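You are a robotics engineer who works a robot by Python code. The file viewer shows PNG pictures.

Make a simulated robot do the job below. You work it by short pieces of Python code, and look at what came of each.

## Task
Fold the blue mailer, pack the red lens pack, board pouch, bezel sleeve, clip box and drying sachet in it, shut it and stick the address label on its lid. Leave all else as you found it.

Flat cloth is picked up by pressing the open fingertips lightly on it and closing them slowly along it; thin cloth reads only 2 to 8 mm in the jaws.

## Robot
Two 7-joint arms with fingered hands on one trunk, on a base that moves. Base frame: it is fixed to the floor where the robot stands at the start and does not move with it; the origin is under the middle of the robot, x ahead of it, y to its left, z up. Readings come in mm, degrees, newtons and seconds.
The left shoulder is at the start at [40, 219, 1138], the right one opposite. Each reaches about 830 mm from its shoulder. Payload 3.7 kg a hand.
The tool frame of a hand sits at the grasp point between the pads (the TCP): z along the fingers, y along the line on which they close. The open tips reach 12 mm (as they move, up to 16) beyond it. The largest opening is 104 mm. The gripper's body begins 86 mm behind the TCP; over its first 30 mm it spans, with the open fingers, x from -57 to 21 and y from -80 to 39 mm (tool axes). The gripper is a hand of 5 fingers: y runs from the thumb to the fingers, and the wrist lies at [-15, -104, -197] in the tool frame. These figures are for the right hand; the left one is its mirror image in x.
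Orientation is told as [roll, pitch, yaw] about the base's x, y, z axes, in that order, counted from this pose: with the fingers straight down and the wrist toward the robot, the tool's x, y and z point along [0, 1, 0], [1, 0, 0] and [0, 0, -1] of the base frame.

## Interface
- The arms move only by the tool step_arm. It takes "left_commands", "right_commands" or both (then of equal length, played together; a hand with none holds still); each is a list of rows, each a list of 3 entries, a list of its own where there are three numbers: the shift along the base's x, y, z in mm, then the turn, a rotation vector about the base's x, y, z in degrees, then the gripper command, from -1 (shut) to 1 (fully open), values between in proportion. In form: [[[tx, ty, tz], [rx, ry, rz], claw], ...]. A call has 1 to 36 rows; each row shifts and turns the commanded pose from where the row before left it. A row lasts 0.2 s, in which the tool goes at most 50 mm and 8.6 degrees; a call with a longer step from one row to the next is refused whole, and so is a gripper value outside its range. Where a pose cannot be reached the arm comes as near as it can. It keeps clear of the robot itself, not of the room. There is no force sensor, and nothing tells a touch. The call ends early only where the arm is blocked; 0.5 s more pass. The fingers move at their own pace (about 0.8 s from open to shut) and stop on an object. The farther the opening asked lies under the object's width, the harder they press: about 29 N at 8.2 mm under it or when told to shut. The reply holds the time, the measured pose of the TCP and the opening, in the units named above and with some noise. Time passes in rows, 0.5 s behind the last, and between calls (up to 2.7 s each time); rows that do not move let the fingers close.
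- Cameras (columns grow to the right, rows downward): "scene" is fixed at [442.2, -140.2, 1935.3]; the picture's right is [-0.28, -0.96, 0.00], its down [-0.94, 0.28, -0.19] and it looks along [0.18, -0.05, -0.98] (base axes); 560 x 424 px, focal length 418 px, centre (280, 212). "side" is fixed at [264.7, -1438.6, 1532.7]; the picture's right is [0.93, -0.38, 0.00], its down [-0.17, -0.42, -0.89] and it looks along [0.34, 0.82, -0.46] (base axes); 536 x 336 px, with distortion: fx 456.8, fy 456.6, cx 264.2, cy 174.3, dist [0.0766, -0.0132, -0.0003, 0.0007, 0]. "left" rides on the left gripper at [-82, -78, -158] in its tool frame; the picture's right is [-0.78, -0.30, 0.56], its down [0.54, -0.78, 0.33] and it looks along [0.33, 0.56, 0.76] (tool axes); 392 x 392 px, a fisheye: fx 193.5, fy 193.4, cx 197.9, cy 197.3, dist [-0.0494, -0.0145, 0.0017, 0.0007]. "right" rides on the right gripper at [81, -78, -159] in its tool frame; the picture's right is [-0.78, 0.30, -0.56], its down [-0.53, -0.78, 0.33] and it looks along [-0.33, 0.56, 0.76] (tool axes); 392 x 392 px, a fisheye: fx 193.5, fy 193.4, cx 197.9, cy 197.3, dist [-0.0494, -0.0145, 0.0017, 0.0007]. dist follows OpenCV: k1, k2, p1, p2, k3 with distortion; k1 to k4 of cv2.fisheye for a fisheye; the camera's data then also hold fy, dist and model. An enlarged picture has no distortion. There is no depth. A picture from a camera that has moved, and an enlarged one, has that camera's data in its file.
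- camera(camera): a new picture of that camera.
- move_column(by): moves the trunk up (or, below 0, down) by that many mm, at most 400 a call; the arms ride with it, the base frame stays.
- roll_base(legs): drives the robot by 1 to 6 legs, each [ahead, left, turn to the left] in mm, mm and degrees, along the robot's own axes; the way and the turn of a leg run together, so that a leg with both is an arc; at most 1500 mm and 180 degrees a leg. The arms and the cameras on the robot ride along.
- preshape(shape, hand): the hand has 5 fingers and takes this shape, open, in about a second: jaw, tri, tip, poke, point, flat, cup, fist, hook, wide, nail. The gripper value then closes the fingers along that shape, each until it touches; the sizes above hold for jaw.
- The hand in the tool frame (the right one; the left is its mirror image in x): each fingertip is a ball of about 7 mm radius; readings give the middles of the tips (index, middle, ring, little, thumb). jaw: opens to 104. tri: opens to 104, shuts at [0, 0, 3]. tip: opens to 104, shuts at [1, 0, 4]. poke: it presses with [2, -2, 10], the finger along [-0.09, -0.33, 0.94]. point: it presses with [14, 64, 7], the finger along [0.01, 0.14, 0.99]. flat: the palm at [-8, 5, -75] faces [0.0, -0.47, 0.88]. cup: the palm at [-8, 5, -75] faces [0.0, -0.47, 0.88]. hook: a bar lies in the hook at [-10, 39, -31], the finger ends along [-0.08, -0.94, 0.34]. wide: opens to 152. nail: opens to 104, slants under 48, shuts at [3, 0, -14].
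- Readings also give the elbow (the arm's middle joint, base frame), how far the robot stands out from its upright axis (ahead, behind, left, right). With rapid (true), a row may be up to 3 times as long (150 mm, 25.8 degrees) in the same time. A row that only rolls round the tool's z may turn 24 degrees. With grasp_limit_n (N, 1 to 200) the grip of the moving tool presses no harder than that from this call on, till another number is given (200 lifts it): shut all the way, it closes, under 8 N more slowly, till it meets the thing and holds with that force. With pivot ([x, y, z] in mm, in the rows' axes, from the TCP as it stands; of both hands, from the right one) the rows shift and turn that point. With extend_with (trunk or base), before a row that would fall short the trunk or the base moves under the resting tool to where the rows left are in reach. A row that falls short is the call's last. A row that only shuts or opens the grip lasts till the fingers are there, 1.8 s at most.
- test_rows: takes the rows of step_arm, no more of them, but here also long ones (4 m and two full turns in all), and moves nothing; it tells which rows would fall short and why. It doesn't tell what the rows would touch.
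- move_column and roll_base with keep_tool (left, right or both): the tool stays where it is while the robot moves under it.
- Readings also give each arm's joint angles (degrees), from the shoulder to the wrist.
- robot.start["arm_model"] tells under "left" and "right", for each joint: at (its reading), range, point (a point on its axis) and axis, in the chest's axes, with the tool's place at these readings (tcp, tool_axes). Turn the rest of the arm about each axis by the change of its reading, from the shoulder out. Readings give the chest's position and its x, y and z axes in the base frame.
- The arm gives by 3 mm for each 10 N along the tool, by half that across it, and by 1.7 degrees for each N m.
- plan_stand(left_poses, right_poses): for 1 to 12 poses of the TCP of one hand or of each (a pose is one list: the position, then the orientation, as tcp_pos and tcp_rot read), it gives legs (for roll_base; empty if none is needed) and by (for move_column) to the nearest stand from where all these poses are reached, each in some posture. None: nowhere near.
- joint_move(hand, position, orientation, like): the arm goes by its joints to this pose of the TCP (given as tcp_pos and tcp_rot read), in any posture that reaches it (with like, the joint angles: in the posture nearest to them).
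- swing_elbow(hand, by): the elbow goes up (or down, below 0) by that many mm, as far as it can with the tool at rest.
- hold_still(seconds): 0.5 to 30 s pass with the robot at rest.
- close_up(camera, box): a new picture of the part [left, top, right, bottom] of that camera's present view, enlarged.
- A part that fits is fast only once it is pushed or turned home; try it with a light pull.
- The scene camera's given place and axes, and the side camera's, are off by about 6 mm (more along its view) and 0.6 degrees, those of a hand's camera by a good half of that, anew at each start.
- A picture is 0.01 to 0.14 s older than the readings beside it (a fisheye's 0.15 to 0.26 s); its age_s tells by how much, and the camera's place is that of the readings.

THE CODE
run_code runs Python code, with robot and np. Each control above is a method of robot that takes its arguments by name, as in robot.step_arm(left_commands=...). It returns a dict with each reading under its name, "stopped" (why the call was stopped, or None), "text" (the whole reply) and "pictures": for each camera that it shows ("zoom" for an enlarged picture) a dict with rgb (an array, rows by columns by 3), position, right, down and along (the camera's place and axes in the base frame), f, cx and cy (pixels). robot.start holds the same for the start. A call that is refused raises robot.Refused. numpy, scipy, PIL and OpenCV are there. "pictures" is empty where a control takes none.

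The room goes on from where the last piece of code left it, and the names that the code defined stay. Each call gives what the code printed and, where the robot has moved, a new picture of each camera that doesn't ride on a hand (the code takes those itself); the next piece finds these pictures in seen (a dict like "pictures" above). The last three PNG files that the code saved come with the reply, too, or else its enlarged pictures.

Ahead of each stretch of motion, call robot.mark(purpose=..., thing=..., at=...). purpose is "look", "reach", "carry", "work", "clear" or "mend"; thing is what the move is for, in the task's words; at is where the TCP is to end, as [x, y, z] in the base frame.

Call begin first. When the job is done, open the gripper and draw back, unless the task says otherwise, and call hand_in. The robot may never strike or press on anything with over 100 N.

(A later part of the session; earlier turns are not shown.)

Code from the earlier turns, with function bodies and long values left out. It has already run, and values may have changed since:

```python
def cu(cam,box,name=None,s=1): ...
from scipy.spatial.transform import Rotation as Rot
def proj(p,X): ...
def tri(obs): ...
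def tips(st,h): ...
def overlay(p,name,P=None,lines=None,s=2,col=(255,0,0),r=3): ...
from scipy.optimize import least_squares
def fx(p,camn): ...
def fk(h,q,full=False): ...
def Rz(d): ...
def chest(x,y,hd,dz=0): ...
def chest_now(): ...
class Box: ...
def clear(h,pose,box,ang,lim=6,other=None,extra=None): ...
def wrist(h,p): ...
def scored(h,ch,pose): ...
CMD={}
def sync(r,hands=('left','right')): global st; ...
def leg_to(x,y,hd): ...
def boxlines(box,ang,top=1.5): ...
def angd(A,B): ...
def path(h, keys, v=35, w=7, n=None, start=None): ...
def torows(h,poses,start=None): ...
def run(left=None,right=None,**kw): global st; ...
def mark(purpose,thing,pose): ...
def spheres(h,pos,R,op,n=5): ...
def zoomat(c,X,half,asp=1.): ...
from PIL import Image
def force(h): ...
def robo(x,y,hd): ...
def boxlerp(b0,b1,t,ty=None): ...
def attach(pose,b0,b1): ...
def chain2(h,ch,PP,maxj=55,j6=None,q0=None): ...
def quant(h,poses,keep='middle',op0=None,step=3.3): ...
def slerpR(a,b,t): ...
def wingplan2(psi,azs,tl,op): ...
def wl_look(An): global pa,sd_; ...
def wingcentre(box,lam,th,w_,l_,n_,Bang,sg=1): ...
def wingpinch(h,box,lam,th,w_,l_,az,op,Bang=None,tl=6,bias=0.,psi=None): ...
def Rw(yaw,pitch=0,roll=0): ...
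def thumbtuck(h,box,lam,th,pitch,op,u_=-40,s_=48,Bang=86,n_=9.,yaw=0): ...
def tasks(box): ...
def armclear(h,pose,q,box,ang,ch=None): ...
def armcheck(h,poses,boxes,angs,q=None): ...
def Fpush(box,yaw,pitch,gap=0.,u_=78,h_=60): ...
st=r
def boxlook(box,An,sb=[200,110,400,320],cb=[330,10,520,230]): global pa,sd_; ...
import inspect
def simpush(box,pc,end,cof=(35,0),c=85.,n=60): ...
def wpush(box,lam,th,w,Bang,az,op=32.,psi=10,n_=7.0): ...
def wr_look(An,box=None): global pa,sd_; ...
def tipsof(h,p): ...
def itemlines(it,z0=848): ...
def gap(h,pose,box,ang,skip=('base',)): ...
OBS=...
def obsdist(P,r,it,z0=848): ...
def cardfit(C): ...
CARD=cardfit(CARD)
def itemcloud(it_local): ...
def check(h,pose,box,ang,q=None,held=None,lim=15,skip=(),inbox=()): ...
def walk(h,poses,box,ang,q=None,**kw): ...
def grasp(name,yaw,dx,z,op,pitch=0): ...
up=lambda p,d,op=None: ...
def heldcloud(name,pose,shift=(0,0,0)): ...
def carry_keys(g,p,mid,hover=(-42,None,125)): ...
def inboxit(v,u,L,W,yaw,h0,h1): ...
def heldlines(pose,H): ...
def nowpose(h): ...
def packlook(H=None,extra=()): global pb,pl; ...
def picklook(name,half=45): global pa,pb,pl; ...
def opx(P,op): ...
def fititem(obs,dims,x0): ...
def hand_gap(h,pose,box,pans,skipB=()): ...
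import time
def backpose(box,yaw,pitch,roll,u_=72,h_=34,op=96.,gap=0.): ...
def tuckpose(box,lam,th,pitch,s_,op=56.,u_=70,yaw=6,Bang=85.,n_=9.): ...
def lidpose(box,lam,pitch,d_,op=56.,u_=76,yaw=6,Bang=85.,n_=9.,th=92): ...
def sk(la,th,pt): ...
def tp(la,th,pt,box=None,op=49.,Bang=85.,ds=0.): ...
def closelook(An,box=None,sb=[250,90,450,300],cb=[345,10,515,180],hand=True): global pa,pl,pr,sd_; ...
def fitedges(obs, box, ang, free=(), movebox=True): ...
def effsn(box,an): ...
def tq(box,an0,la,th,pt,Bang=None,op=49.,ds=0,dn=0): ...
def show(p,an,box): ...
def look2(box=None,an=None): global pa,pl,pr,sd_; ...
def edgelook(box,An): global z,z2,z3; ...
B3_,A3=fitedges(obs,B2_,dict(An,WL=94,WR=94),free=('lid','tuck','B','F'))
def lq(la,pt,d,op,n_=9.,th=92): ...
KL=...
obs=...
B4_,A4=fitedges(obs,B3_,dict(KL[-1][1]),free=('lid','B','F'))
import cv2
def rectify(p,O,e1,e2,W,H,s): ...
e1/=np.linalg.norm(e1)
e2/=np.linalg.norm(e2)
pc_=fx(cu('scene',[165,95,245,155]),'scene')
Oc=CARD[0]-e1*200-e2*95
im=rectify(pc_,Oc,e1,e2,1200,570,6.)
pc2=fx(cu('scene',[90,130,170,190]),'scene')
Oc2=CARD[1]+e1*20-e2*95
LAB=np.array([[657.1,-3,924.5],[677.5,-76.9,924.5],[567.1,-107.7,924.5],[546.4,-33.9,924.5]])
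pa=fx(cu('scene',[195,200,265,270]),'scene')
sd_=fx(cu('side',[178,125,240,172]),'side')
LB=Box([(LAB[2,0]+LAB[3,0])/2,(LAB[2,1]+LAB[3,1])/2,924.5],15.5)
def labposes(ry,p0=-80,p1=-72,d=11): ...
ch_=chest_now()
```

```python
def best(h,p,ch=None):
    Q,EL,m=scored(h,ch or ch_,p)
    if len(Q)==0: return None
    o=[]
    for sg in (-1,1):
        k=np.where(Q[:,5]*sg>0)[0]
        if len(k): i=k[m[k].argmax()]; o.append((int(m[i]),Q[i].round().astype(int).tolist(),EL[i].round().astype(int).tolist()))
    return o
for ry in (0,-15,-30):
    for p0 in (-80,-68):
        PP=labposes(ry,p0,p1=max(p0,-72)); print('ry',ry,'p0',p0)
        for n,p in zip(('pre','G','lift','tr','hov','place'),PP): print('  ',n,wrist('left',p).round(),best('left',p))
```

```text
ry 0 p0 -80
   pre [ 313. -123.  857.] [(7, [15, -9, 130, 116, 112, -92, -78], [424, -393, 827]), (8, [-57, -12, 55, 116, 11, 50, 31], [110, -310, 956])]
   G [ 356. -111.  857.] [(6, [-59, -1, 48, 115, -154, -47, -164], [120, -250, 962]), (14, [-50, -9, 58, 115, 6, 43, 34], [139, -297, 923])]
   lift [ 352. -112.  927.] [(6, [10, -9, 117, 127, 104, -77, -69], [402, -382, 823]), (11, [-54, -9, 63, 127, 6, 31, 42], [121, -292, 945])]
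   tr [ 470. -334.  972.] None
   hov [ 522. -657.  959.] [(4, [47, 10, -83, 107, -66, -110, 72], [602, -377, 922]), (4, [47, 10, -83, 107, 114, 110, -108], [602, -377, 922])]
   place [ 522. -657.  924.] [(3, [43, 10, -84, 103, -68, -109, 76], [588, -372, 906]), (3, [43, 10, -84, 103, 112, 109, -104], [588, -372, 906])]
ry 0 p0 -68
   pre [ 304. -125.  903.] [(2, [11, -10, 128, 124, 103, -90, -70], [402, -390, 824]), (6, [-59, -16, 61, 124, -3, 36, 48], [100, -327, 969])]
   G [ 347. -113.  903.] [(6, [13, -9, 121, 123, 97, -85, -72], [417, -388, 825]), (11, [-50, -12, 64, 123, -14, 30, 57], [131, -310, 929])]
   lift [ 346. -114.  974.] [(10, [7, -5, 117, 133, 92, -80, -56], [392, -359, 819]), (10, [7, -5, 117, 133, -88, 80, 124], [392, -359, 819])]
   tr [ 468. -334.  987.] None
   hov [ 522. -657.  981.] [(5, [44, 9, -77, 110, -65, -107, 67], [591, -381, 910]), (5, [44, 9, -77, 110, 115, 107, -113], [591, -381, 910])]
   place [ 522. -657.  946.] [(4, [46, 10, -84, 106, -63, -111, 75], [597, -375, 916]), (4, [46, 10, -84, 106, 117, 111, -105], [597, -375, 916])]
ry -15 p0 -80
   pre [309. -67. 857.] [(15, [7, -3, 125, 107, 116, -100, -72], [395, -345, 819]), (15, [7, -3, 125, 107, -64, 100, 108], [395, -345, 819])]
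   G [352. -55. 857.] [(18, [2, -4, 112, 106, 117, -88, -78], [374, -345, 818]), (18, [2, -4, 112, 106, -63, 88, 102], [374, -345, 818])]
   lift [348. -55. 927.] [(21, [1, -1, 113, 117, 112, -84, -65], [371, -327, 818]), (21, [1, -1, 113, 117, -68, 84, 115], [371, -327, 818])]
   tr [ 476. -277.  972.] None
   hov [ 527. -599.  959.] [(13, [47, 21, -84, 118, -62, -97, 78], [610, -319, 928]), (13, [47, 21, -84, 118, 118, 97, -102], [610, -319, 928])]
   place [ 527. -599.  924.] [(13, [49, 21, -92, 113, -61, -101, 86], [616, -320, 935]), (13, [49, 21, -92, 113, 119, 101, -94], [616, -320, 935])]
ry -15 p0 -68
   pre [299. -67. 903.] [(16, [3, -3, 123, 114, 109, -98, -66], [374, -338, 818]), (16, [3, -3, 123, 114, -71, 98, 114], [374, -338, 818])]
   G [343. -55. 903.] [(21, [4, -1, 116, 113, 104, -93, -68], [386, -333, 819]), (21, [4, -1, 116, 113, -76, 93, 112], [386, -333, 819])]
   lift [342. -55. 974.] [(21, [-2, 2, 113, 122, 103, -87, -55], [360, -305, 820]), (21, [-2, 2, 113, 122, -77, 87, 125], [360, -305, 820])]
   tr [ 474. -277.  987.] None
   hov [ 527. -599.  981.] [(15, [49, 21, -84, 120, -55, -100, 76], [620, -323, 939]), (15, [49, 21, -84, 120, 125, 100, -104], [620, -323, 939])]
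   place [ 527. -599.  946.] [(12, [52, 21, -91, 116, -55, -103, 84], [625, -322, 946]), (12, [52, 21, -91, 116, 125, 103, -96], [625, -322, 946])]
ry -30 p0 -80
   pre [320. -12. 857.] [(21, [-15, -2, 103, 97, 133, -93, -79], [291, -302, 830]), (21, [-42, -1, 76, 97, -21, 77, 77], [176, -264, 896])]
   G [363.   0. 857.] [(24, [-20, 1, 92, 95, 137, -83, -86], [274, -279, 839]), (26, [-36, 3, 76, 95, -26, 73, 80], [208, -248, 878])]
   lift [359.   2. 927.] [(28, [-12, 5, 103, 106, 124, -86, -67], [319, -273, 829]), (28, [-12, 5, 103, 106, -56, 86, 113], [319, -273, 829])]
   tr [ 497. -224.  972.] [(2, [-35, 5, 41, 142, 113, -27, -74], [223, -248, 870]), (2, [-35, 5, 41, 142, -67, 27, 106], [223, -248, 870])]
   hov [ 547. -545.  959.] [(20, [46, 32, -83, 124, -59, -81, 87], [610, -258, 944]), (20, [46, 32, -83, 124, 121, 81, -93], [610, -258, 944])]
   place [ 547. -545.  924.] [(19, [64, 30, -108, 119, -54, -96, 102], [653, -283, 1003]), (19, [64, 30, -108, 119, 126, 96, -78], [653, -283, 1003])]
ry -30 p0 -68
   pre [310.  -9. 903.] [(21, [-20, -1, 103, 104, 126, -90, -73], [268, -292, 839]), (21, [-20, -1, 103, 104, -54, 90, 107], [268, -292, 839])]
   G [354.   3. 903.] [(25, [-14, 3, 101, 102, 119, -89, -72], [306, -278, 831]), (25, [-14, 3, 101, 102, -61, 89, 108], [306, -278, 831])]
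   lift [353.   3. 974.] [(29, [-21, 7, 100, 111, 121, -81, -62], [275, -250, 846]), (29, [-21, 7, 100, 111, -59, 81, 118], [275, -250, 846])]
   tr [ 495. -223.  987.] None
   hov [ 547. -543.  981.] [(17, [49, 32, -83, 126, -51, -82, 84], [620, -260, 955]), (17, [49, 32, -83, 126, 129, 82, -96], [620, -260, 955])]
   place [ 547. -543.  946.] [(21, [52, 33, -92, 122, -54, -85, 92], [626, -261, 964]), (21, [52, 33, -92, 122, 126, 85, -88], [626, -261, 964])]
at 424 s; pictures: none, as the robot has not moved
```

```python
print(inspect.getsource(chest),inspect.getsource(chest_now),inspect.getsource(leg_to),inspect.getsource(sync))
print(st['text'])
for ry,p0 in ((-15,-75),(-30,-75)):
    G=labposes(ry,p0)[1]; Q,EL,m=scored('left',ch_,G); print(ry,p0,len(Q))
    k=np.argsort(np.arctan2(EL[:,2]-1000,EL[:,0]-360))
    for i in k[::max(1,len(k)//24)]: print('  ',int(m[i]),Q[i].round().astype(int).tolist(),EL[i].round())
```

```text
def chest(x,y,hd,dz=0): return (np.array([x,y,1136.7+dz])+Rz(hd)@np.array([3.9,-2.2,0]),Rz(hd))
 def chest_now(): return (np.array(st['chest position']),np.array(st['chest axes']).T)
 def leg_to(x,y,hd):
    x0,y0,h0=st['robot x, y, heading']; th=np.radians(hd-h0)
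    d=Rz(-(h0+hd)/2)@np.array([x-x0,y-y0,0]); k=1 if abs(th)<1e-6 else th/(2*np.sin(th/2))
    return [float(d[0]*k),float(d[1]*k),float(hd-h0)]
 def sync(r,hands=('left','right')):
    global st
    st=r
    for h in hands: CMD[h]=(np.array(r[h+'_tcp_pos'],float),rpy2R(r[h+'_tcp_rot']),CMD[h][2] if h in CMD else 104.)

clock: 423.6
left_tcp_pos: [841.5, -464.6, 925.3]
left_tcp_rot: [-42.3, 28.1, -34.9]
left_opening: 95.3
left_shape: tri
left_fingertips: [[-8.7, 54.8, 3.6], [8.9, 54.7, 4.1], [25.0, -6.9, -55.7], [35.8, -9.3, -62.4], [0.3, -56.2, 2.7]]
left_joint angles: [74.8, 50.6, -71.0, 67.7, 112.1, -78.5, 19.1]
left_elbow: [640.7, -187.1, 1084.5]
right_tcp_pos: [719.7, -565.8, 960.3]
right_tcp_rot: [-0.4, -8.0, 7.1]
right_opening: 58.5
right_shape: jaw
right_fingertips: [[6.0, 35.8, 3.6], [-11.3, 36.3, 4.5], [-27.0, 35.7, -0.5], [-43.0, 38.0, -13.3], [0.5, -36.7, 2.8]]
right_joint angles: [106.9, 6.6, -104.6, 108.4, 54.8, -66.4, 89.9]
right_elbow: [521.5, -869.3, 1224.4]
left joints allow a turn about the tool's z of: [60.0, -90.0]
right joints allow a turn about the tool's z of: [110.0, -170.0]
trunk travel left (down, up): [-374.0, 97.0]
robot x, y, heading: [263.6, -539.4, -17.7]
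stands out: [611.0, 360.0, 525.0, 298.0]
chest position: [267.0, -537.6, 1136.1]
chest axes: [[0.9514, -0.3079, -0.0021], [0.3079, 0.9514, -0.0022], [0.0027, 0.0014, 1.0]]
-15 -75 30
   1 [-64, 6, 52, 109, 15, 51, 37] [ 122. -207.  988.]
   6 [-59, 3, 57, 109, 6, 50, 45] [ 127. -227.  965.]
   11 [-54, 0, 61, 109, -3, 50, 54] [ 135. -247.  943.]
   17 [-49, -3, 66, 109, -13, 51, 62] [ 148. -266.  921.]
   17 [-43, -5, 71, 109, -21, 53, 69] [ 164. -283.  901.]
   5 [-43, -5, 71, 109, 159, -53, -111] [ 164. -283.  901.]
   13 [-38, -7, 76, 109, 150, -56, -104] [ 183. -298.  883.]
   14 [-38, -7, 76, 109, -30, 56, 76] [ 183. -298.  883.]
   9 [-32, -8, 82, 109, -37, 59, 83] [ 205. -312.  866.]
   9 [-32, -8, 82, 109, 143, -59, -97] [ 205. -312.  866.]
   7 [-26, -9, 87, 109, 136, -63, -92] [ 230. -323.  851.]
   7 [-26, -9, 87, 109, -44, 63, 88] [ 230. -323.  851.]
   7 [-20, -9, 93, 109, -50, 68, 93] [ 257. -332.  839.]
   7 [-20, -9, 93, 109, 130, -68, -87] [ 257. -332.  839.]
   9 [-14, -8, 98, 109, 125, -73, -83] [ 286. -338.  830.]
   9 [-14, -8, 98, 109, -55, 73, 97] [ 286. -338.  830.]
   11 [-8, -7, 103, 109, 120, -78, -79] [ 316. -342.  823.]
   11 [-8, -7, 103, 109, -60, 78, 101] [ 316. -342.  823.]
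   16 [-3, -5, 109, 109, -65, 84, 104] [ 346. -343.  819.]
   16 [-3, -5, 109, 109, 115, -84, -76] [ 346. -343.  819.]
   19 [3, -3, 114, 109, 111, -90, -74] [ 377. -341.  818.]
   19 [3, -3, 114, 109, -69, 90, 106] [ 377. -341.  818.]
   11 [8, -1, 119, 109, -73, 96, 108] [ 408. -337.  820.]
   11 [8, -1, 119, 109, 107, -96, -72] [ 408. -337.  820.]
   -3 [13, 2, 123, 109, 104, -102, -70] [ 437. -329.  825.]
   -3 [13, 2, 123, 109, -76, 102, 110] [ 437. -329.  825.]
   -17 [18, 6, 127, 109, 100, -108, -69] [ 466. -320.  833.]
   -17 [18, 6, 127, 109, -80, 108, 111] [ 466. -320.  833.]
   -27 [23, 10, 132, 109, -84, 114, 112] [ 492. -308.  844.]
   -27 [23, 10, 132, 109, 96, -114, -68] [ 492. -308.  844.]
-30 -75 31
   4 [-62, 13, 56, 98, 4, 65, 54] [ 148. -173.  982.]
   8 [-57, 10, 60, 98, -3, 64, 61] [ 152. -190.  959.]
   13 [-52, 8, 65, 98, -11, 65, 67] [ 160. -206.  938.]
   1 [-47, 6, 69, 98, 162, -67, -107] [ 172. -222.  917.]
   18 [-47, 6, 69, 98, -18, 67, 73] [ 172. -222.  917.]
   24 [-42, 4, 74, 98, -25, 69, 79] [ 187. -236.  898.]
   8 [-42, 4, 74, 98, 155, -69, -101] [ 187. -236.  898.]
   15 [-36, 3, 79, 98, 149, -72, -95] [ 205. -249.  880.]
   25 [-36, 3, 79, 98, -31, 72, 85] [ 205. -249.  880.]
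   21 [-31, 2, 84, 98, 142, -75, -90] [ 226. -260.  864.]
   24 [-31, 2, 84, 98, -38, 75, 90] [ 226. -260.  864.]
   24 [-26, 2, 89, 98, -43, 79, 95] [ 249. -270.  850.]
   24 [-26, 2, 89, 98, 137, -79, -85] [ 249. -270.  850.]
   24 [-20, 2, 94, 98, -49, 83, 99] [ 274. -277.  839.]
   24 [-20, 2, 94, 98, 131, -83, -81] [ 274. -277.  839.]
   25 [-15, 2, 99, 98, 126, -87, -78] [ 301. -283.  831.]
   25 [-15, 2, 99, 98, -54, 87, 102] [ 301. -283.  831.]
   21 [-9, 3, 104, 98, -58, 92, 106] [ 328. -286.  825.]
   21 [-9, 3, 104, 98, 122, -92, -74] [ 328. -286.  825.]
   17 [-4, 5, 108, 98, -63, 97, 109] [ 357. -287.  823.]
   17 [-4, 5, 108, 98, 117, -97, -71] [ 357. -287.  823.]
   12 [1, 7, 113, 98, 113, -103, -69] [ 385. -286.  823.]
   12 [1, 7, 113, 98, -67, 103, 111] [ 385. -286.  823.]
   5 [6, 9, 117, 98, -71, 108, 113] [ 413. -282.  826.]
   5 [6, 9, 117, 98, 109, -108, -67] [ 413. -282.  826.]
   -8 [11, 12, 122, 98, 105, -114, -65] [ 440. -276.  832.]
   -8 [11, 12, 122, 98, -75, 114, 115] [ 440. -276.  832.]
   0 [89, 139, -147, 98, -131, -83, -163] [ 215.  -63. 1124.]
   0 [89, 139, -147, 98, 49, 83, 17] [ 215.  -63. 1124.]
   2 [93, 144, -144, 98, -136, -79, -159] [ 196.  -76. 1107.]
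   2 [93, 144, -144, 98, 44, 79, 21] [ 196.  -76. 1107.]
at 424 s; pictures: none, as the robot has not moved
```

```python
def labchain(ry,p0=-76,p1=-70):
    pre,G,lift,tr,hov,Pp=labposes(ry,p0,p1)
    l2=(G[0]+[10,-60,85],LB.R(ry,p1),0.); tr=((l2[0]+hov[0])/2+[20,0,10],slerpR(l2[1],hov[1],.5),0.)
    return [pre,G,lift,l2,((l2[0]+tr[0])/2,slerpR(l2[1],tr[1],.5),0.),tr,((tr[0]+hov[0])/2,slerpR(tr[1],hov[1],.5),0.),hov,Pp]
def dab(v,u=-20,h=90,yaw=75,pitch=-3,op=44.): return (B4_.w(v,u,h),B4_.R(yaw,pitch),op)
RP=[dab(40,-120,150),dab(40),dab(0),dab(-40)]
out=[]; t0=time.time()
for dz in (0,-100):
  for hd in (-18,-5,8):
    for x in (60,120,180):
      for y in (-540,-480,-420):
        c=chest(x,y,hd,dz); sr,chr_=chain2('right',c,RP,maxj=40,j6=-1)
        if sr<8: continue
        for ry in (-5,-20):
            sl,chl=chain2('left',c,labchain(ry),maxj=40)
            if sl>5: out.append((round(min(sl,sr),1),round(sl),round(sr),x,y,hd,dz,ry,chl[1][0].round().astype(int).tolist(),chl[1][1].round().astype(int).tolist(),chl[-1][0].round().astype(int).tolist()))
print(time.time()-t0); out.sort(reverse=True)
for o in out[:30]: print(o)
```

```text
1.1537578105926514
(np.float64(12.1), 12, 31, 180, -540, 8, 0, -20, [-20, 27, 28, 101, -24, 36, 63], [94, -180, 868], [43, -1, -74, 86, -64, -54, 92])
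(np.float64(8.8), 9, 19, 180, -480, 8, 0, -20, [-19, 15, 28, 110, -40, 34, 71], [95, -179, 845], [50, -10, -84, 74, -60, -62, 98])
(np.float64(8.3), 8, 31, 180, -540, 8, 0, -5, [-19, 15, 28, 110, -25, 22, 53], [94, -237, 845], [37, -12, -69, 77, -73, -64, 86])
at 424 s; pictures: none, as the robot has not moved
```

```python
out=[]; t0=time.time()
RPs={'a':[dab(40,-120,150),dab(40),dab(0),dab(-40)],'b':[dab(v,u,h,yaw=60,pitch=-25) for v,u,h in((40,-120,150),(40,-20,90),(0,-20,90),(-40,-20,90))]}
for dz in (80,0,-100):
  for hd in (-30,-18,-5,8,20):
    for x in (60,120,180,240):
      for y in (-660,-600,-540,-480,-420):
        c=chest(x,y,hd,dz); sr=max(chain2('right',c,RP,maxj=40)[0] for RP in RPs.values())
        if sr<8: continue
        for ry in (-5,-20,-35):
            sl,chl=chain2('left',c,labchain(ry),maxj=45)
            if sl>8: out.append((int(min(sl,sr)),round(sl),round(sr),x,y,hd,dz,ry,chl[1][0].round().astype(int).tolist(),chl[1][1].round().astype(int).tolist(),chl[-1][0].round().astype(int).tolist()))
print(time.time()-t0); out.sort(reverse=True)
for o in out[:45]: print(o)
```

```text
59.35582876205444
(34, 35, 54, 180, -600, 8, 80, -35, [1, 61, -29, 57, 31, 75, 38], [172, -106, 1053], [63, 13, -109, 82, 114, 60, -45])
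(33, 33, 43, 180, -660, 20, 0, -35, [40, 59, -60, 47, 30, 74, 51], [170, -152, 1007], [77, 10, -112, 88, 120, 53, -40])
(33, 33, 37, 120, -660, 8, 0, -35, [22, 63, -35, 45, 24, 73, 53], [166, -155, 998], [77, 20, -109, 84, 119, 52, -38])
(32, 33, 37, 120, -660, 8, 0, -20, [-2, 58, -4, 67, 25, 50, 39], [107, -170, 968], [79, 13, -114, 87, -42, -70, 127])
(31, 34, 32, 120, -600, 8, 0, -35, [12, 69, -36, 66, 38, 64, 38], [132, -85, 1016], [78, 11, -112, 80, 126, 56, -41])
(31, 31, 52, 180, -660, 8, 80, -20, [-8, 48, 4, 58, 11, 62, 43], [150, -206, 1004], [58, 17, -103, 89, 119, 69, -59])
(31, 31, 38, 180, -660, 20, -100, -35, [63, 73, -86, 65, 43, 66, 49], [139, -127, 987], [96, 11, -116, 97, -44, -55, 139])
(30, 32, 30, 120, -660, 8, -100, -35, [21, 78, -38, 63, 37, 63, 52], [131, -128, 970], [94, 22, -115, 94, -45, -52, 140])
(29, 34, 30, 120, -660, 8, 80, -20, [9, 38, 13, 48, -15, 62, 53], [159, -232, 977], [64, 11, -108, 74, -57, -66, 131])
(29, 30, 50, 180, -660, 8, 0, -35, [-2, 66, -14, 56, 24, 73, 51], [166, -151, 1003], [71, 27, -104, 99, 119, 54, -51])
(29, 29, 40, 240, -660, 20, 80, -20, [4, 51, -17, 58, 17, 64, 41], [154, -201, 1015], [58, 9, -109, 92, 119, 70, -61])
(29, 29, 38, 240, -600, 20, 80, -35, [9, 53, -27, 58, 14, 73, 46], [165, -131, 1025], [54, 7, -102, 86, -75, -51, 128])
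(28, 29, 49, 240, -660, 8, 80, -35, [-4, 51, 5, 41, 0, 86, 58], [224, -193, 1017], [52, 29, -98, 99, 104, 55, -52])
(28, 29, 48, 120, -660, 20, -100, -35, [69, 62, -90, 53, 43, 65, 51], [138, -134, 976], [93, 6, -114, 81, 131, 46, -32])
(28, 29, 43, 180, -660, 20, 0, -20, [16, 60, -31, 69, 32, 52, 35], [111, -165, 983], [70, 7, -105, 90, -49, -64, 118])
(28, 28, 55, 180, -540, 8, 80, -35, [-13, 54, -11, 73, 22, 64, 35], [134, -68, 1029], [52, 6, -93, 76, -74, -50, 127])
(28, 28, 54, 180, -600, 8, 80, -20, [-16, 55, -8, 74, 36, 59, 23], [123, -128, 1034], [56, 8, -101, 82, 120, 70, -63])
(28, 28, 47, 180, -660, 20, 80, -20, [15, 32, 10, 50, -26, 64, 58], [171, -248, 966], [51, 6, -94, 78, -71, -54, 122])
(27, 28, 52, 180, -660, 8, 80, -5, [-17, 51, -1, 73, 43, 52, 12], [119, -201, 1018], [51, 10, -95, 85, 121, 80, -72])
(27, 28, 52, 180, -660, 8, 80, -35, [15, 53, -24, 30, 14, 87, 53], [225, -182, 1033], [56, 24, -96, 87, 102, 50, -43])
(27, 28, 40, 240, -660, 20, 80, -35, [24, 48, -27, 32, 4, 87, 56], [227, -190, 1024], [57, 16, -103, 90, 102, 50, -45])
(27, 28, 32, 120, -600, 8, 0, -20, [-10, 53, 2, 82, 26, 41, 31], [82, -128, 948], [71, 6, -104, 80, 135, 66, -61])
(27, 28, 30, 120, -660, 8, 80, -5, [-1, 35, 13, 65, 4, 43, 33], [119, -255, 958], [53, 5, -92, 70, -58, -72, 114])
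(27, 27, 38, 240, -660, 20, 0, -35, [19, 64, -36, 57, 22, 73, 53], [169, -156, 1001], [72, 17, -109, 102, 120, 55, -52])
(27, 27, 37, 180, -600, 20, -100, -35, [31, 74, -47, 82, 36, 52, 45], [102, -76, 958], [87, 4, -105, 93, -41, -52, 126])
(27, 27, 37, 120, -660, 8, 0, -5, [-3, 31, 27, 82, -20, 30, 55], [113, -269, 869], [67, 8, -98, 83, -43, -78, 108])
(26, 32, 27, 120, -600, 8, 80, -35, [14, 52, -25, 46, 16, 72, 46], [162, -128, 1023], [60, 9, -100, 67, 104, 49, -36])
(26, 26, 54, 120, -660, 20, 0, -35, [52, 47, -71, 28, 30, 77, 54], [184, -171, 1002], [72, 5, -103, 71, 109, 42, -31])
(26, 26, 38, 180, -600, 20, 0, -35, [32, 65, -57, 68, 36, 64, 39], [133, -88, 1014], [70, 3, -103, 84, -60, -49, 130])
(26, 26, 36, 180, -600, -5, 80, -35, [-21, 36, 39, 60, -16, 76, 62], [183, -184, 978], [43, 30, -81, 94, -76, -50, 122])
(26, 26, 30, 120, -660, 8, -100, -20, [-8, 58, 17, 82, 7, 35, 57], [89, -170, 872], [86, 18, -104, 96, -32, -65, 116])
(26, 26, 29, 180, -660, -5, 80, -35, [-13, 49, 23, 35, -2, 88, 58], [235, -199, 1018], [42, 39, -80, 98, -80, -49, 129])
(26, 26, 27, 120, -600, 8, 80, -20, [-3, 42, 1, 66, 9, 51, 38], [111, -166, 981], [54, 3, -92, 67, -66, -58, 123])
(25, 25, 48, 120, -660, 20, -100, -20, [47, 68, -61, 74, 50, 43, 30], [85, -134, 953], [86, 2, -105, 84, -34, -58, 121])
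(25, 25, 40, 240, -660, 20, 80, -5, [1, 60, -34, 74, 56, 59, 7], [132, -181, 1049], [45, 3, -97, 88, 115, 76, -77])
(24, 25, 54, 120, -660, 20, 0, -20, [37, 57, -55, 58, 40, 54, 32], [113, -159, 993], [61, 2, -90, 74, -59, -47, 118])
(24, 25, 49, 180, -600, 8, 0, -35, [-18, 62, 2, 75, 21, 62, 46], [127, -104, 990], [68, 18, -101, 95, 123, 55, -57])
(24, 25, 45, 180, -600, 20, 80, -35, [23, 48, -37, 48, 13, 72, 47], [163, -132, 1020], [52, 2, -92, 71, 94, 41, -41])
(24, 25, 38, 240, -600, 20, 80, -20, [-7, 35, 10, 75, -12, 55, 52], [132, -213, 957], [45, 2, -96, 85, -69, -61, 110])
(24, 24, 47, 240, -600, 8, 80, -35, [-20, 55, 0, 64, 17, 75, 44], [173, -128, 1037], [51, 20, -97, 95, 107, 56, -58])
(23, 30, 24, 120, -600, 8, -100, -35, [0, 81, -20, 81, 45, 55, 40], [106, -67, 979], [96, 11, -117, 89, -38, -56, 138])
(23, 24, 38, 180, -660, 20, -100, -20, [7, 53, 4, 83, -7, 35, 67], [99, -186, 852], [82, 8, -101, 100, -34, -65, 110])
(23, 24, 29, 180, -660, -5, 80, -20, [-14, 28, 55, 60, -31, 69, 66], [202, -276, 951], [34, 31, -73, 99, -73, -60, 109])
(23, 24, 27, 180, -540, -5, 80, -35, [-21, 23, 45, 76, -29, 70, 68], [164, -180, 945], [43, 20, -81, 87, -74, -51, 118])
(22, 23, 49, 180, -660, 8, -100, -35, [-22, 71, 16, 72, 21, 60, 60], [130, -142, 939], [83, 30, -102, 108, -43, -52, 121])
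at 424 s; pictures: none, as the robot has not moved
```

```python
RB3=robo(130,-655,9); RBn=robo(*st['robot x, y, heading'])
AS=dict(A4,tuck=89)
for t in np.linspace(0,1,7):
    b=boxlerp(RBn,RB3,t)
    for h in ('left','right'):
        p=attach(CMD[h],RBn,b); print(round(t,2),h,p[0].round(),check(h,p,B4_,AS,lim=25)[2],end='  ')
    print()
def labR(box,ry,tilt): return Rz(box.yaw)@Rot.from_euler('y',tilt,degrees=True).as_matrix()@Rw(ry,-90)
def labposes(ry,t0=12,t1=19,d=11.5):
    R=LB.R(ry,-90+t0); G=(LB.w(d,0,0)-R@[0,0,3.],R,0.)
    pre=(G[0]-(LB.w(42,0,0)-LB.O),R,34.)
    lift=(G[0]+[0,0,50],labR(LB,ry,t0+3),0.)
    t=np.radians(t1); X=B4_.w(57.5-(115-d)*np.cos(t),-20,78+(115-d)*np.sin(t)); R1=labR(B4_,ry,t1)
    Pp=(X-R1@[0,0,3.],R1,0.)
    return [pre,G,lift,None,up(Pp,35),Pp]
c3=chest(130,-655,9)
pl0=attach(CMD['left'],RBn,RB3); pr0=attach(CMD['right'],RBn,RB3)
for ry in (-10,-20):
    pre,G,lift,_,hov,Pp=labposes(ry)
    m1=(np.array([545,-215,975.]),slerpR(pl0[1],pre[1],.55),60.)
    P=path('left',[m1,(pre[0]+[-12,-14,6],pre[1],34.),pre,G],v=40,w=12,start=pl0)
    P2=path('left',[lift,(G[0]+[25,-80,88],labR(LB,ry-2,17),0.),(np.array([680,-430,1020.]),labR(Box([0,0,0],9),ry,19),0.),hov,Pp],v=55,start=G)
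    sc,ch=chain2('left',c3,P+P2,maxj=35,q0=np.array(st['left_joint angles'])); print(ry,sc)
    if ch:
        for p,c in zip(P+P2,ch): print('  ',p[0].round(),c[0].round().astype(int).tolist(),c[1].round(),round(c[2]),check('left',p,B4_,AS,lim=15)[2])
```

```text
0.0 left [ 842. -465.  926.] ['B:index 23', 'table:ringN 25']  0.0 right [ 719. -570.  961.] ['F:thumb 20']  
0.17 left [ 812. -440.  926.] ['B:indexN 17', 'L1:index 24', 'L2:indexN 22', 'table:ringN 25']  0.17 right [ 698. -554.  961.] []  
0.33 left [ 779. -415.  926.] ['table:ringN 25']  0.33 right [ 674. -537.  961.] []  
0.5 left [ 742. -392.  926.] ['table:ringN 25']  0.5 right [ 647. -522.  961.] ['F:middleN 24']  
0.67 left [ 702. -369.  926.] ['table:ringN 25']  0.67 right [ 618. -506.  961.] []  
0.83 left [ 659. -348.  926.] ['table:ringN 25']  0.83 right [ 585. -491.  961.] []  
1.0 left [ 613. -329.  926.] ['table:ringN 25']  1.0 right [ 551. -477.  961.] []  
-10 25.42512435367927
   [ 605. -319.  935.] [81, 57, -81, 76, 115, -69, 19] [ 284. -152. 1110.] 46 []
   [ 597. -310.  944.] [71, 61, -66, 83, 106, -69, 22] [ 256. -142. 1090.] 46 []
   [ 590. -299.  951.] [58, 63, -48, 90, 97, -69, 25] [ 233. -139. 1065.] 46 []
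   [ 582. -288.  958.] [51, 67, -41, 96, 94, -65, 25] [ 207. -132. 1064.] 48 []
   [ 575. -277.  963.] [35, 65, -21, 102, 87, -66, 25] [ 187. -137. 1034.] 42 []
   [ 569. -266.  967.] [30, 73, -21, 106, 88, -55, 25] [ 156. -126. 1059.] 38 []
   [ 563. -254.  971.] [21, 80, -18, 110, 88, -43, 25] [ 128. -119. 1086.] 34 []
   [ 557. -242.  973.] [-10, 104, -6, 113, 103, -11, 20] [ 122. -124. 1209.] 31 []
   [ 551. -230.  974.] [-6, 110, -17, 115, 110, 2, 13] [ 119. -132. 1237.] 29 []
   [ 546. -217.  975.] [-7, 115, -24, 117, 107, 16, 15] [ 126. -141. 1262.] 27 []
   [ 541. -204.  974.] [-12, 120, -28, 118, 108, 31, 13] [ 142. -149. 1280.] 26 []
   [ 536. -191.  972.] [-14, 119, -31, 118, 109, 41, 7] [ 142. -145. 1271.] 26 []
   [ 530. -176.  967.] [-18, 116, -32, 117, 109, 53, 2] [ 149. -139. 1256.] 27 []
   [ 525. -162.  961.] [-18, 109, -33, 114, 105, 59, -3] [ 133. -126. 1219.] 30 []
   [ 521. -147.  955.] [-19, 101, -33, 110, 100, 64, -6] [ 120. -119. 1180.] 34 []
   [ 517. -131.  948.] [-23, 94, -28, 104, 94, 68, -8] [ 109. -117. 1142.] 40 []
   [ 514. -116.  941.] [-10, 88, -38, 98, 88, 69, -7] [  98. -119. 1108.] 46 ['table:wrist -4']
   [ 513. -101.  934.] [-18, 82, -26, 93, 82, 68, -4] [  88. -124. 1080.] 47 ['table:wrist -21']
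   [517. -85. 927.] [-18, 77, -21, 88, 76, 64, 0] [  82. -130. 1057.] 48 ['table:wrist -29']
   [532. -75. 925.] [-14, 72, -19, 84, 70, 59, 4] [  84. -137. 1033.] 52 ['table:wrist -32']
   [548. -70. 925.] [-10, 68, -16, 81, 63, 54, 7] [  88. -145. 1011.] 56 ['label:middle 8', 'table:wrist -32']
   [565. -68. 925.] [-3, 68, -23, 78, 63, 53, 7] [ 104. -145. 1008.] 58 ['disp:middleN 7', 'label:thumb -3', 'bar:middle 2', 'table:wrist -32']
   [565. -68. 965.] [-10, 75, -17, 87, 74, 49, 3] [  93. -131. 1048.] 56 []
   [568. -77. 989.] [-13, 82, -16, 92, 83, 50, 0] [  95. -123. 1081.] 52 []
   [ 579. -114. 1006.] [-16, 81, -10, 100, 88, 45, -8] [  93. -123. 1081.] 44 []
   [ 591. -153. 1013.] [-7, 80, -16, 106, 95, 43, -18] [  99. -124. 1073.] 38 []
   [ 602. -187. 1015.] [3, 78, -26, 110, 101, 42, -27] [ 110. -125. 1063.] 34 []
   [ 613. -221. 1017.] [13, 76, -36, 113, 107, 42, -37] [ 126. -127. 1052.] 31 []
   [ 625. -256. 1018.] [22, 72, -44, 115, 113, 43, -46] [ 145. -130. 1041.] 29 []
   [ 636. -292. 1019.] [30, 68, -52, 117, 118, 45, -54] [ 168. -136. 1028.] 27 []
   [ 648. -327. 1019.] [36, 63, -57, 118, 122, 48, -61] [ 193. -145. 1016.] 26 []
   [ 659. -363. 1020.] [40, 58, -62, 118, 125, 50, -67] [ 220. -157. 1004.] 26 []
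   [ 670. -398. 1020.] [44, 52, -65, 117, 127, 53, -72] [ 248. -173.  992.] 27 []
   [ 681. -434. 1020.] [46, 46, -67, 116, 129, 55, -77] [ 274. -193.  981.] 28 []
   [ 693. -475. 1019.] [48, 39, -69, 113, 130, 58, -81] [ 302. -220.  970.] 31 []
   [ 707. -521. 1018.] [50, 31, -71, 109, 129, 60, -84] [ 330. -255.  959.] 35 []
   [ 720. -567. 1015.] [56, 24, -79, 103, 131, 65, -81] [ 366. -285.  974.] 33 []
   [ 731. -607. 1011.] [61, 17, -86, 97, 133, 69, -78] [ 393. -316.  990.] 31 []
   [ 740. -635. 1006.] [66, 12, -91, 91, 135, 73, -74] [ 412. -341. 1007.] 29 []
   [ 743. -647.  999.] [70, 10, -98, 89, 138, 76, -70] [ 423. -354. 1025.] 26 []
   [ 743. -647.  964.] [70, 8, -105, 84, 138, 79, -63] [ 426. -364. 1026.] 26 []
-20 28.35726566610475
   [ 605. -319.  936.] [81, 57, -81, 75, 117, -69, 17] [ 283. -152. 1110.] 46 []
   [ 596. -309.  945.] [71, 61, -67, 82, 108, -68, 19] [ 255. -142. 1090.] 47 []
   [ 588. -298.  952.] [58, 64, -48, 89, 101, -68, 19] [ 230. -138. 1066.] 47 []
   [ 581. -286.  959.] [43, 63, -30, 95, 94, -68, 19] [ 208. -139. 1040.] 47 []
   [ 574. -275.  964.] [30, 61, -12, 100, 88, -69, 17] [ 190. -146. 1011.] 44 []
   [ 567. -263.  968.] [21, 57, 1, 104, 83, -70, 14] [ 174. -158.  983.] 40 []
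   [ 560. -250.  972.] [16, 46, 15, 107, 75, -76, 9] [ 178. -191.  936.] 37 []
   [ 554. -237.  974.] [13, 41, 22, 110, 72, -76, 4] [ 172. -211.  913.] 34 []
   [ 549. -224.  975.] [14, 30, 31, 111, 67, -82, -5] [ 191. -253.  881.] 33 []
   [ 543. -211.  975.] [13, 25, 37, 112, 67, -81, -12] [ 193. -275.  867.] 32 []
   [ 538. -197.  973.] [12, 20, 42, 113, 68, -79, -21] [ 194. -299.  855.] 31 []
   [ 532. -182.  969.] [16, 12, 51, 112, 68, -81, -34] [ 220. -339.  845.] 32 []
   [ 527. -166.  963.] [11, 12, 52, 109, 78, -73, -44] [ 195. -344.  838.] 35 []
   [ 522. -150.  957.] [12, 9, 56, 104, 85, -72, -57] [ 201. -358.  835.] 32 []
   [ 518. -134.  950.] [9, 10, 56, 98, 96, -67, -69] [ 186. -354.  833.] 33 []
   [ 515. -118.  942.] [12, 9, 60, 92, 101, -71, -79] [ 202. -356.  836.] 32 ['table:wrist -1']
   [ 513. -102.  935.] [16, 9, 64, 85, 102, -76, -84] [ 221. -351.  842.] 32 ['table:wrist -19']
   [516. -86. 928.] [17, 12, 63, 80, 104, -76, -88] [ 219. -335.  846.] 35 ['table:wrist -29']
   [531. -75. 925.] [19, 14, 62, 75, 104, -76, -90] [ 227. -322.  853.] 37 ['table:wrist -32']
   [547. -70. 925.] [21, 16, 60, 71, 104, -75, -92] [ 235. -314.  859.] 39 ['label:middle 8', 'table:wrist -32']
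   [565. -67. 925.] [23, 16, 59, 68, 103, -74, -94] [ 245. -309.  865.] 37 ['disp:middleN 5', 'label:thumb -3', 'bar:middle 1', 'table:wrist -32']
   [565. -67. 965.] [17, 19, 51, 78, 108, -62, -82] [ 216. -299.  860.] 42 ['table:wrist 14']
   [568. -77. 989.] [15, 21, 47, 83, 108, -56, -75] [ 203. -292.  860.] 44 []
   [ 579. -114. 1006.] [12, 20, 42, 92, 105, -50, -69] [ 194. -301.  854.] 43 []
   [ 591. -152. 1013.] [9, 19, 36, 99, 102, -43, -65] [ 183. -309.  848.] 42 []
   [ 602. -186. 1015.] [7, 20, 30, 103, 101, -36, -63] [ 171. -310.  846.] 41 []
   [ 613. -221. 1017.] [5, 21, 24, 107, 99, -29, -59] [ 161. -306.  847.] 37 []
   [ 625. -256. 1018.] [4, 23, 16, 110, 94, -21, -54] [ 156. -299.  850.] 34 []
   [ 636. -291. 1019.] [4, 26, 8, 112, 83, -14, -43] [ 156. -288.  855.] 32 []
   [ 648. -327. 1019.] [6, 28, 0, 114, 50, -8, -10] [ 162. -277.  862.] 30 []
   [ 659. -362. 1020.] [9, 25, -5, 114, 26, -9, 10] [ 179. -293.  855.] 30 []
   [ 670. -398. 1020.] [11, 21, -10, 114, 9, -11, 22] [ 195. -310.  850.] 30 []
   [ 681. -433. 1020.] [13, 18, -14, 113, -3, -13, 30] [ 211. -329.  846.] 31 []
   [ 693. -474. 1019.] [18, 18, -24, 111, -31, -17, 59] [ 233. -325.  854.] 33 []
   [ 707. -520. 1018.] [24, 18, -34, 108, -46, -24, 74] [ 261. -328.  864.] 34 []
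   [ 720. -566. 1015.] [30, 15, -43, 103, -54, -30, 83] [ 292. -338.  876.] 31 []
   [ 731. -606. 1011.] [40, 16, -58, 98, -58, -40, 95] [ 332. -332.  908.] 31 []
   [ 740. -635. 1006.] [45, 13, -65, 93, -59, -45, 100] [ 355. -344.  924.] 29 []
   [ 743. -646.  999.] [55, 14, -78, 90, -56, -54, 109] [ 383. -335.  961.] 31 []
   [ 743. -646.  964.] [76, 11, -113, 86, -43, -74, 132] [ 431. -346. 1055.] 28 []
at 424 s; pictures: none, as the robot has not moved
```

```python
lg=leg_to(130,-655,9); print(lg)
pre,G,lift,_,hov,Pp=labposes(-12)
mark('reach','address label',G)
r=robot.roll_base(legs=[lg]); print(r['text']); sync(r)
ch_=chest_now()
```

```text
[-125.58021235885285, -126.54229359785259, 26.7]
clock: 425.9
left_tcp_pos: [612.3, -327.1, 925.4]
left_tcp_rot: [-42.2, 28.0, -8.3]
left_opening: 95.3
left_shape: tri
left_fingertips: [[-8.7, 54.8, 3.6], [8.9, 54.7, 4.1], [25.0, -6.9, -55.7], [35.8, -9.3, -62.4], [0.3, -56.2, 2.7]]
left_joint angles: [74.9, 50.5, -71.0, 67.6, 112.0, -78.7, 19.1]
left_elbow: [311.5, -168.1, 1088.2]
right_tcp_pos: [549.2, -473.0, 961.5]
right_tcp_rot: [-0.5, -8.1, 33.8]
right_opening: 58.5
right_shape: jaw
right_fingertips: [[6.0, 35.8, 3.6], [-11.3, 36.3, 4.5], [-27.0, 35.7, -0.5], [-43.0, 38.0, -13.3], [0.5, -36.7, 2.8]]
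right_joint angles: [106.9, 6.5, -104.6, 108.3, 54.8, -66.3, 89.9]
right_elbow: [506.1, -835.3, 1223.9]
trunk travel left (down, up): [-374.0, 98.0]
robot x, y, heading: [132.8, -657.2, 8.6]
stands out: [611.0, 360.0, 524.0, 299.0]
chest position: [130.5, -650.9, 1136.5]
chest axes: [[0.9885, 0.1513, -0.0024], [-0.1513, 0.9885, -0.0017], [0.0021, 0.002, 1.0]]
at 426 s; pictures: scene, side
```

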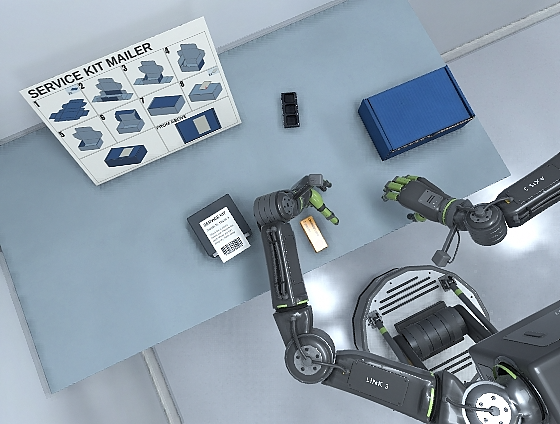

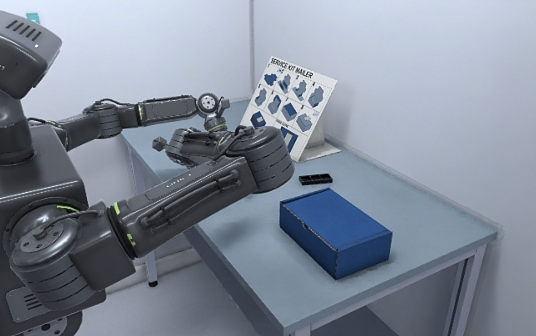

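```python
def leftplan(ry):
    pre,G,lift,_,hov,Pp=labposes(ry); pl0=CMD['left']
    m0=(pl0[0]+[-22,30,30],slerpR(pl0[1],pre[1],.25),80.)
    m1=(np.array([540,-210,975.]),slerpR(pl0[1],pre[1],.62),55.)
    P=path('left',[(m0,40,8),(m1,40,8),((pre[0]+[-10,-16,6],pre[1],34.),36,8),(pre,22)])
    P1=path('left',[((G[0],G[1],34.),16)],start=pre)
    P2=path('left',[(lift,16),((G[0]+[25,-80,85],labR(LB,ry-2,17),0.),38),((np.array([680,-430,1015.]),labR(Box([0,0,0],9),ry,19),0.),46),(hov,40),(Pp,15)],start=G)
    return P,P1,P2
WR_=dab(35,-210,150,yaw=62,pitch=-18,op=50.)
PR=path('right',[((np.array([650,-640,1000.]),slerpR(CMD['right'][1],WR_[1],.45),54.),40),(WR_,36)])
for ry in (-8,-14,-20):
    P,P1,P2=leftplan(ry); print('ry',ry,len(P),len(P2))
    PRf=PR+[PR[-1]]*(len(P)-len(PR))
    A=P+P1+P2; Rr=PRf+[PR[-1]]*(len(A)-len(PRf)); idx=np.unique(np.linspace(0,len(A)-1,36).round().astype(int))
    r_=robot.test_rows(left_commands=torows('left',[A[i] for i in idx]),right_commands=torows('right',[Rr[i] for i in idx])); print(r_['text'][:500])
P,P1,P2=leftplan(-14)
for p in P+P1: print(p[0].round(),check('left',p,B4_,AS,lim=20,skip=('table',))[2],[c for c in clear('left',p,B4_,AS,lim=25) if c[:3] in('tab','fra')])
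for p in P2[-3:]: print(p[0].round(),clear('left',p,B4_,AS,lim=25,other=WR_))
for p in PR: print(clear('right',p,B4_,AS,lim=25),end='')
```

```text
ry -8 20 22
left hand would fall short: row 16, 17, 18, 19, 20, 21 (row 16: joint 3, 7 at its end (1 is at the shoulder); short by 19.0 mm and 0.0 degrees; another posture of the arm reaches the last pose; with extend_with the robot looks for a place from which the rows are in reach)
left fingertips at the last pose, as now bent (base frame): [[763.0, -655.0, 1016.0], [764.0, -637.0, 1015.0], [688.0, -621.0, 975.0], [681.0, -610.0, 974.0], [727.0, -650.0, 911.0]]
right fingertips at the last pose, as now be
ry -14 19 22
every row is in reach
left fingertips at the last pose, as now bent (base frame): [[763.0, -654.0, 1016.0], [765.0, -637.0, 1015.0], [691.0, -615.0, 973.0], [685.0, -603.0, 973.0], [727.0, -649.0, 911.0]]
right fingertips at the last pose, as now bent (base frame): [[849.0, -792.0, 1009.0], [865.0, -799.0, 1009.0], [879.0, -806.0, 1013.0], [893.0, -813.0, 1026.0], [829.0, -859.0, 987.0]]
ry -20 19 22
left hand would fall short: row 11, 12, 13, 14, 15, 16, 17, 18, 19, 20, 21, 22, 23, 24, 25, 26, 27, 28, 29, 30, 31, 32, 33, 34, 35, 36 (row 11: joint 3, 5 at its end (1 is at the shoulder); short by 3.0 mm and 2.0 degrees; another posture of the arm reaches the last pose; with extend_with the robot looks for a place from which the rows are in reach)
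left fingertips at the last pose, as now bent (base frame): [[762.0, -654.0, 1016.0], [765.0, -637.0, 1014.0], [695.0, -609.0, 972.0], [690.0, -597.
[ 608. -322.  933.] [] []
[ 604. -316.  941.] [] []
[ 599. -309.  948.] [] []
[ 593. -301.  953.] [] []
[ 587. -292.  958.] [] []
[ 579. -281.  962.] [] []
[ 571. -269.  966.] [] []
[ 562. -255.  969.] [] []
[ 554. -241.  972.] [] []
[ 547. -226.  974.] [] []
[ 540. -211.  975.] [] []
[ 535. -196.  973.] [] []
[ 530. -179.  969.] [] []
[ 525. -161.  962.] [] []
[ 521. -143.  953.] [] []
[ 517. -126.  945.] [] []
[ 515. -109.  937.] [] []
[515. -93. 930.] [] []
[524. -79. 925.] [] []
[538. -75. 925.] ['label:middle 16'] []
[551. -72. 925.] ['label:middle 14'] []
[565. -68. 925.] ['disp:thumb 16', 'label:thumb 12', 'bar:thumb 8'] ['table:wrist 22']
[ 743. -647.  994.] []
[ 743. -647.  980.] []
[ 743. -647.  964.] ['F:thumb 17', 'lid:thumb 20', 'tuck:thumb 20']
[][][][][][][][][][][][][]
at 426 s; pictures: scene, side
```

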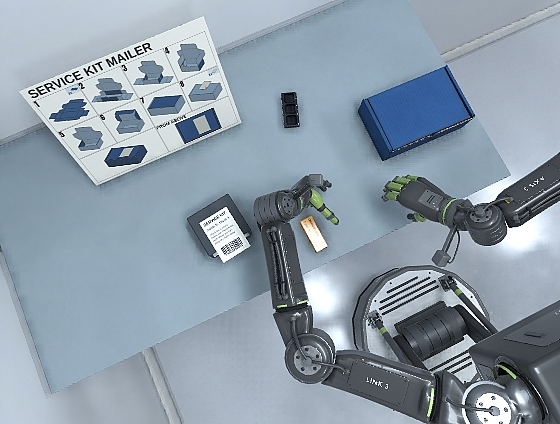

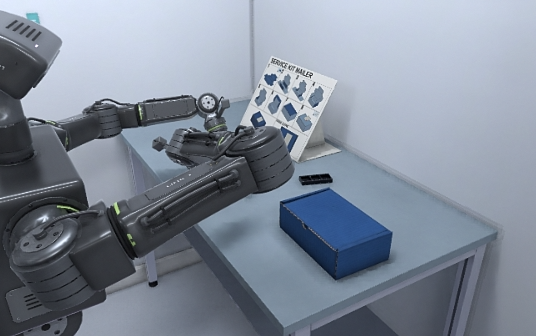

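```python
def fkw(h,q):
    c,C=ch_; p,R=fk(h,q); return (c+C@p,C@R)
q0=np.array(st['left_joint angles']); print(fkw('left',q0)[0],CMD['left'][0])
def jpath(q0,q1,end,op0,op1,n=9,bump=(0,0,0)):
    a=fkw('left',q0); b=fkw('left',q1); d0=CMD['left'][0]-a[0]; d1=end[0]-b[0]; K=[]
    for t in np.linspace(0,1,n+1)[1:-1]:
        p,R=fkw('left',q0+(q1-q0)*t); K.append((p+d0*(1-t)+d1*t+np.array(bump)*np.sin(np.pi*t),R,op0+(op1-op0)*t))
    return K+[end]
cands={}
for ry in (-8,-14,-20):
    pre,G,lift,_,hov,Pp=labposes(ry); end=(pre[0]+[-10,-8,4],pre[1],34.)
    Q,EL,m=scored('left',ch_,end); k=np.where((Q[:,5]>0)&(m>25))[0]; k=k[np.argsort(np.abs(Q[k]-q0).sum(1))][:3]
    for i in k[:2]:
        K=jpath(q0,Q[i],end,96,34); g=[min(np.min([obsdist(*spheres('left',*p,n=2)[1:],it,922 if kk=='label' else 848).min() for kk,it in OBS.items()]),99) for p in K]
        print(ry,Q[i].round().astype(int).tolist(),EL[i].round(),round(m[i]),'\n    ',[p[0].round().astype(int).tolist() for p in K],'\n    ',np.round(g))
        cands[(ry,i)]=(Q[i],end)
```

```text
[ 607.7 -325.6  928. ] [ 612.3 -327.1  925.4]
-8 [25, 85, -75, 92, 89, 75, -6] [ 112. -113. 1093.] 40 
     [[640, -301, 883], [658, -266, 851], [667, -227, 830], [664, -188, 821], [652, -152, 824], [630, -123, 838], [599, -102, 862], [560, -90, 893], [514, -87, 929]] 
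     [ 27.   0.  10. -17. -36. -44. -33.  -9.  35.]
-8 [-11, 81, -34, 92, 84, 69, -6] [  93. -118. 1075.] 46 
     [[637, -305, 877], [651, -271, 838], [655, -229, 812], [648, -184, 800], [632, -142, 804], [609, -108, 821], [580, -86, 851], [549, -80, 888], [514, -87, 929]] 
     [ 25.  -5.   8. -18. -24. -31. -20.  -6.  35.]
-14 [33, 84, -83, 87, 83, 75, 2] [ 116. -113. 1094.] 40 
     [[642, -295, 883], [662, -256, 851], [672, -212, 831], [670, -170, 823], [657, -134, 828], [635, -107, 843], [603, -90, 866], [563, -84, 896], [514, -87, 929]] 
     [ 25.   6.  -1. -30. -44. -43. -39.  -9.  34.]
-14 [-5, 82, -40, 87, 78, 70, 3] [  97. -117. 1077.] 45 
     [[639, -299, 876], [655, -260, 837], [659, -213, 811], [652, -166, 800], [635, -123, 805], [612, -91, 823], [583, -74, 853], [551, -73, 890], [514, -87, 929]] 
     [ 22.   0.  -2. -23. -30. -38. -25.  -8.  34.]
-20 [42, 84, -92, 81, 77, 77, 11] [ 123. -113. 1093.] 38 
     [[645, -290, 884], [668, -245, 853], [679, -197, 835], [678, -152, 829], [665, -116, 835], [642, -91, 851], [609, -79, 873], [567, -78, 900], [514, -87, 929]] 
     [ 24.  13. -12. -40. -44. -46. -37.  -9.  33.]
-20 [6, 82, -51, 81, 71, 72, 12] [ 105. -116. 1077.] 43 
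     [[642, -293, 877], [661, -248, 839], [667, -197, 815], [661, -148, 806], [645, -106, 812], [621, -77, 831], [591, -65, 860], [556, -69, 894], [514, -87, 929]] 
     [ 20.   7. -13. -33. -39. -46. -34.  -9.  33.]
at 426 s; pictures: none, as the robot has not moved
```

```python
def viapath(q0,q1,end,vias,op0=96.,op1=34.,n=16):
    qs=[q0]; ts=[0]
    for t,X in vias:
        qm=q0+(q1-q0)*t
        so=least_squares(lambda d: np.r_[fkw('left',qm+np.r_[d,0,0,0])[0]-X,d*0.15],np.zeros(4)); qs.append(qm+np.r_[so.x,0,0,0]); ts.append(t)
    qs.append(q1); ts.append(1); f=CubicSpline(ts,np.array(qs),bc_type='natural')
    d0=CMD['left'][0]-fkw('left',q0)[0]; d1=end[0]-fkw('left',q1)[0]; K=[]
    for t in np.linspace(0,1,n+1)[1:-1]:
        p,R=fkw('left',f(t)); K.append((p+d0*(1-t)+d1*t,R,op0+(op1-op0)*t))
    return K+[end],f
from scipy.interpolate import CubicSpline
PLANS={}
for key,(q1,end) in cands.items():
    ry=key[0]
    K,f=viapath(q0,q1,end,[(0.33,np.array([610,-260,975.])),(0.66,np.array([565,-170,985.]))],n=17)
    mx=max(angd(a[1],b[1]) for a,b in zip([CMD['left']]+K[:-1],K))
    P,P1,P2=leftplan(ry); pre=labposes(ry)[0]
    rest_=[pre]+P1[-1:]+P2; rest_=[rest_[i] for i in np.unique(np.linspace(0,len(rest_)-1,19).round().astype(int))]
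    r_=robot.test_rows(left_commands=torows('left',K+rest_),right_commands=torows('right',(PR+[PR[-1]]*40)[:len(K+rest_)]))
    g=[min(np.min([obsdist(*spheres('left',*p,n=2)[1:],it,922 if kk=='label' else 848).min() for kk,it in OBS.items()]),99) for p in K]
    print(key,q1.round().astype(int).tolist(),round(mx,1),min(g).round(),r_['text'][:130].split('\n')[0]); PLANS[key]=K
print([p[0].round().astype(int).tolist() for p in K])
```

```text
(-8, np.int64(32)) [25, 85, -75, 92, 89, 75, -6] 9.4 24.0 every row is in reach
(-8, np.int64(31)) [-11, 81, -34, 92, 84, 69, -6] 9.3 19.0 every row is in reach
(-14, np.int64(33)) [33, 84, -83, 87, 83, 75, 2] 9.4 24.0 every row is in reach
(-14, np.int64(32)) [-5, 82, -40, 87, 78, 70, 3] 9.3 18.0 every row is in reach
(-20, np.int64(38)) [42, 84, -92, 81, 77, 77, 11] 9.5 24.0 every row is in reach
(-20, np.int64(37)) [6, 82, -51, 81, 71, 72, 12] 9.3 20.0 every row is in reach
[[619, -316, 926], [623, -305, 933], [624, -293, 943], [622, -282, 956], [618, -269, 967], [610, -256, 976], [600, -241, 981], [590, -224, 983], [581, -208, 984], [573, -191, 984], [568, -175, 984], [564, -158, 982], [562, -142, 978], [557, -126, 971], [549, -111, 961], [535, -98, 947], [514, -87, 929]]
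at 426 s; pictures: scene, side
```

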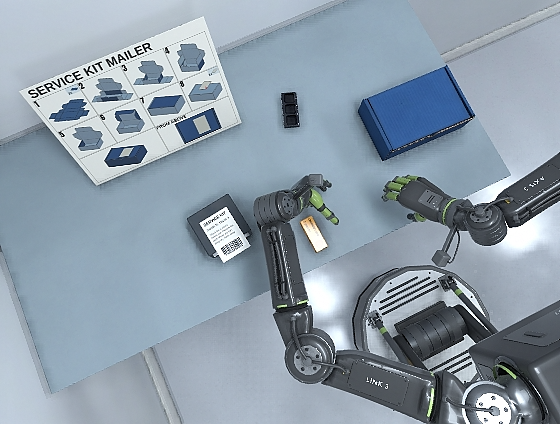

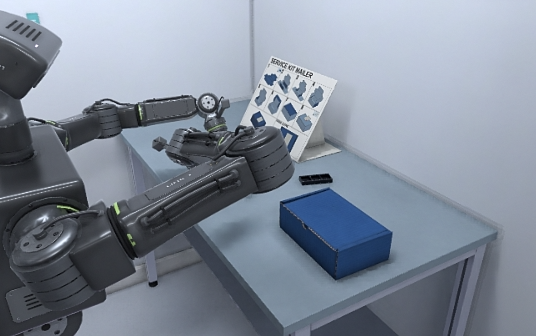

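```python
RY=-14; key=[k for k in cands if k[0]==RY][0]; q1,end=cands[key]
pre,G,lift,_,hov,Pp=labposes(RY)
K,f=viapath(q0,q1,end,[(0.33,np.array([608,-262,975.])),(0.66,np.array([552,-175,982.]))],n=20)
K=quant('left',K,keep=None)+[pre]; K[-2]=(K[-2][0],K[-2][1],34.)
mx=max(angd(a[1],b[1]) for a,b in zip([CMD['left']]+K[:-1],K))
bad=[(p[0].round(),c) for p in K for c in [check('left',p,B4_,AS,lim=20,skip=('table',))[2]+[c for c in clear('left',p,B4_,AS,lim=15) if c[:3] in('tab','fra')]] if c]
PRq=quant('right',PR,keep=None)
r_=robot.test_rows(left_commands=torows('left',K),right_commands=torows('right',(PRq+[PRq[-1]]*40)[:len(K)]))
print(mx,bad,r_['text'][:100])
if mx<8.55 and not bad and 'every row is in reach' in r_['text']:
    mark('reach','address label',G)
    run(left=K,right=PRq)
    pa=fx(cu('scene',[195,215,275,295]),'scene'); overlay(pa,'a.png',P=tips(st,'left'),lines=[LAB[[0,1,2,3,0]]],s=2)
    sd_=zoomat('side',LB.w(-10,0,0),32); overlay(sd_,'b.png',P=tips(st,'left'),lines=[LAB[[0,1,2,3,0]]],s=2)
    pl=cu('left',[120,120,300,300]); overlay(pl,'c.png',P=tips(st,'left'),lines=[LAB[[0,1,2,3,0]]],s=2)
    print(LB.l(tips(st,'left')).round(1))
```

```text
8.058938065133347 [] every row is in reach
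left fingertips at the last pose, as now bent (base frame): [[539.0, -88.0, 97
clock 431.5 rows 21
left tcp [522.1, -81.0, 925.6] off [-2.3 -2.   0.5] rot off 0.2 open 35.3 q [48, 83, -100, 83, 85, 77, 4]
right tcp [842.6, -826.4, 1000.7] off [ 0.8  1.  -0.2] rot off 0.2 open 51.5 q [92, 31, -89, 23, 141, -73, -75]
left joints allow a turn about the tool's z of: [220.0, -100.0]
right joints allow a turn about the tool's z of: [150.0, 0.0]
[[-29.8  -9.9  24.2]
 [-25.4   6.   23.7]
 [-84.6  37.1   5.5]
 [-87.7  49.6   6.8]
 [-37.7  -0.1 -23.9]]
at 432 s; pictures: scene, side, a.png, b.png, c.png
```

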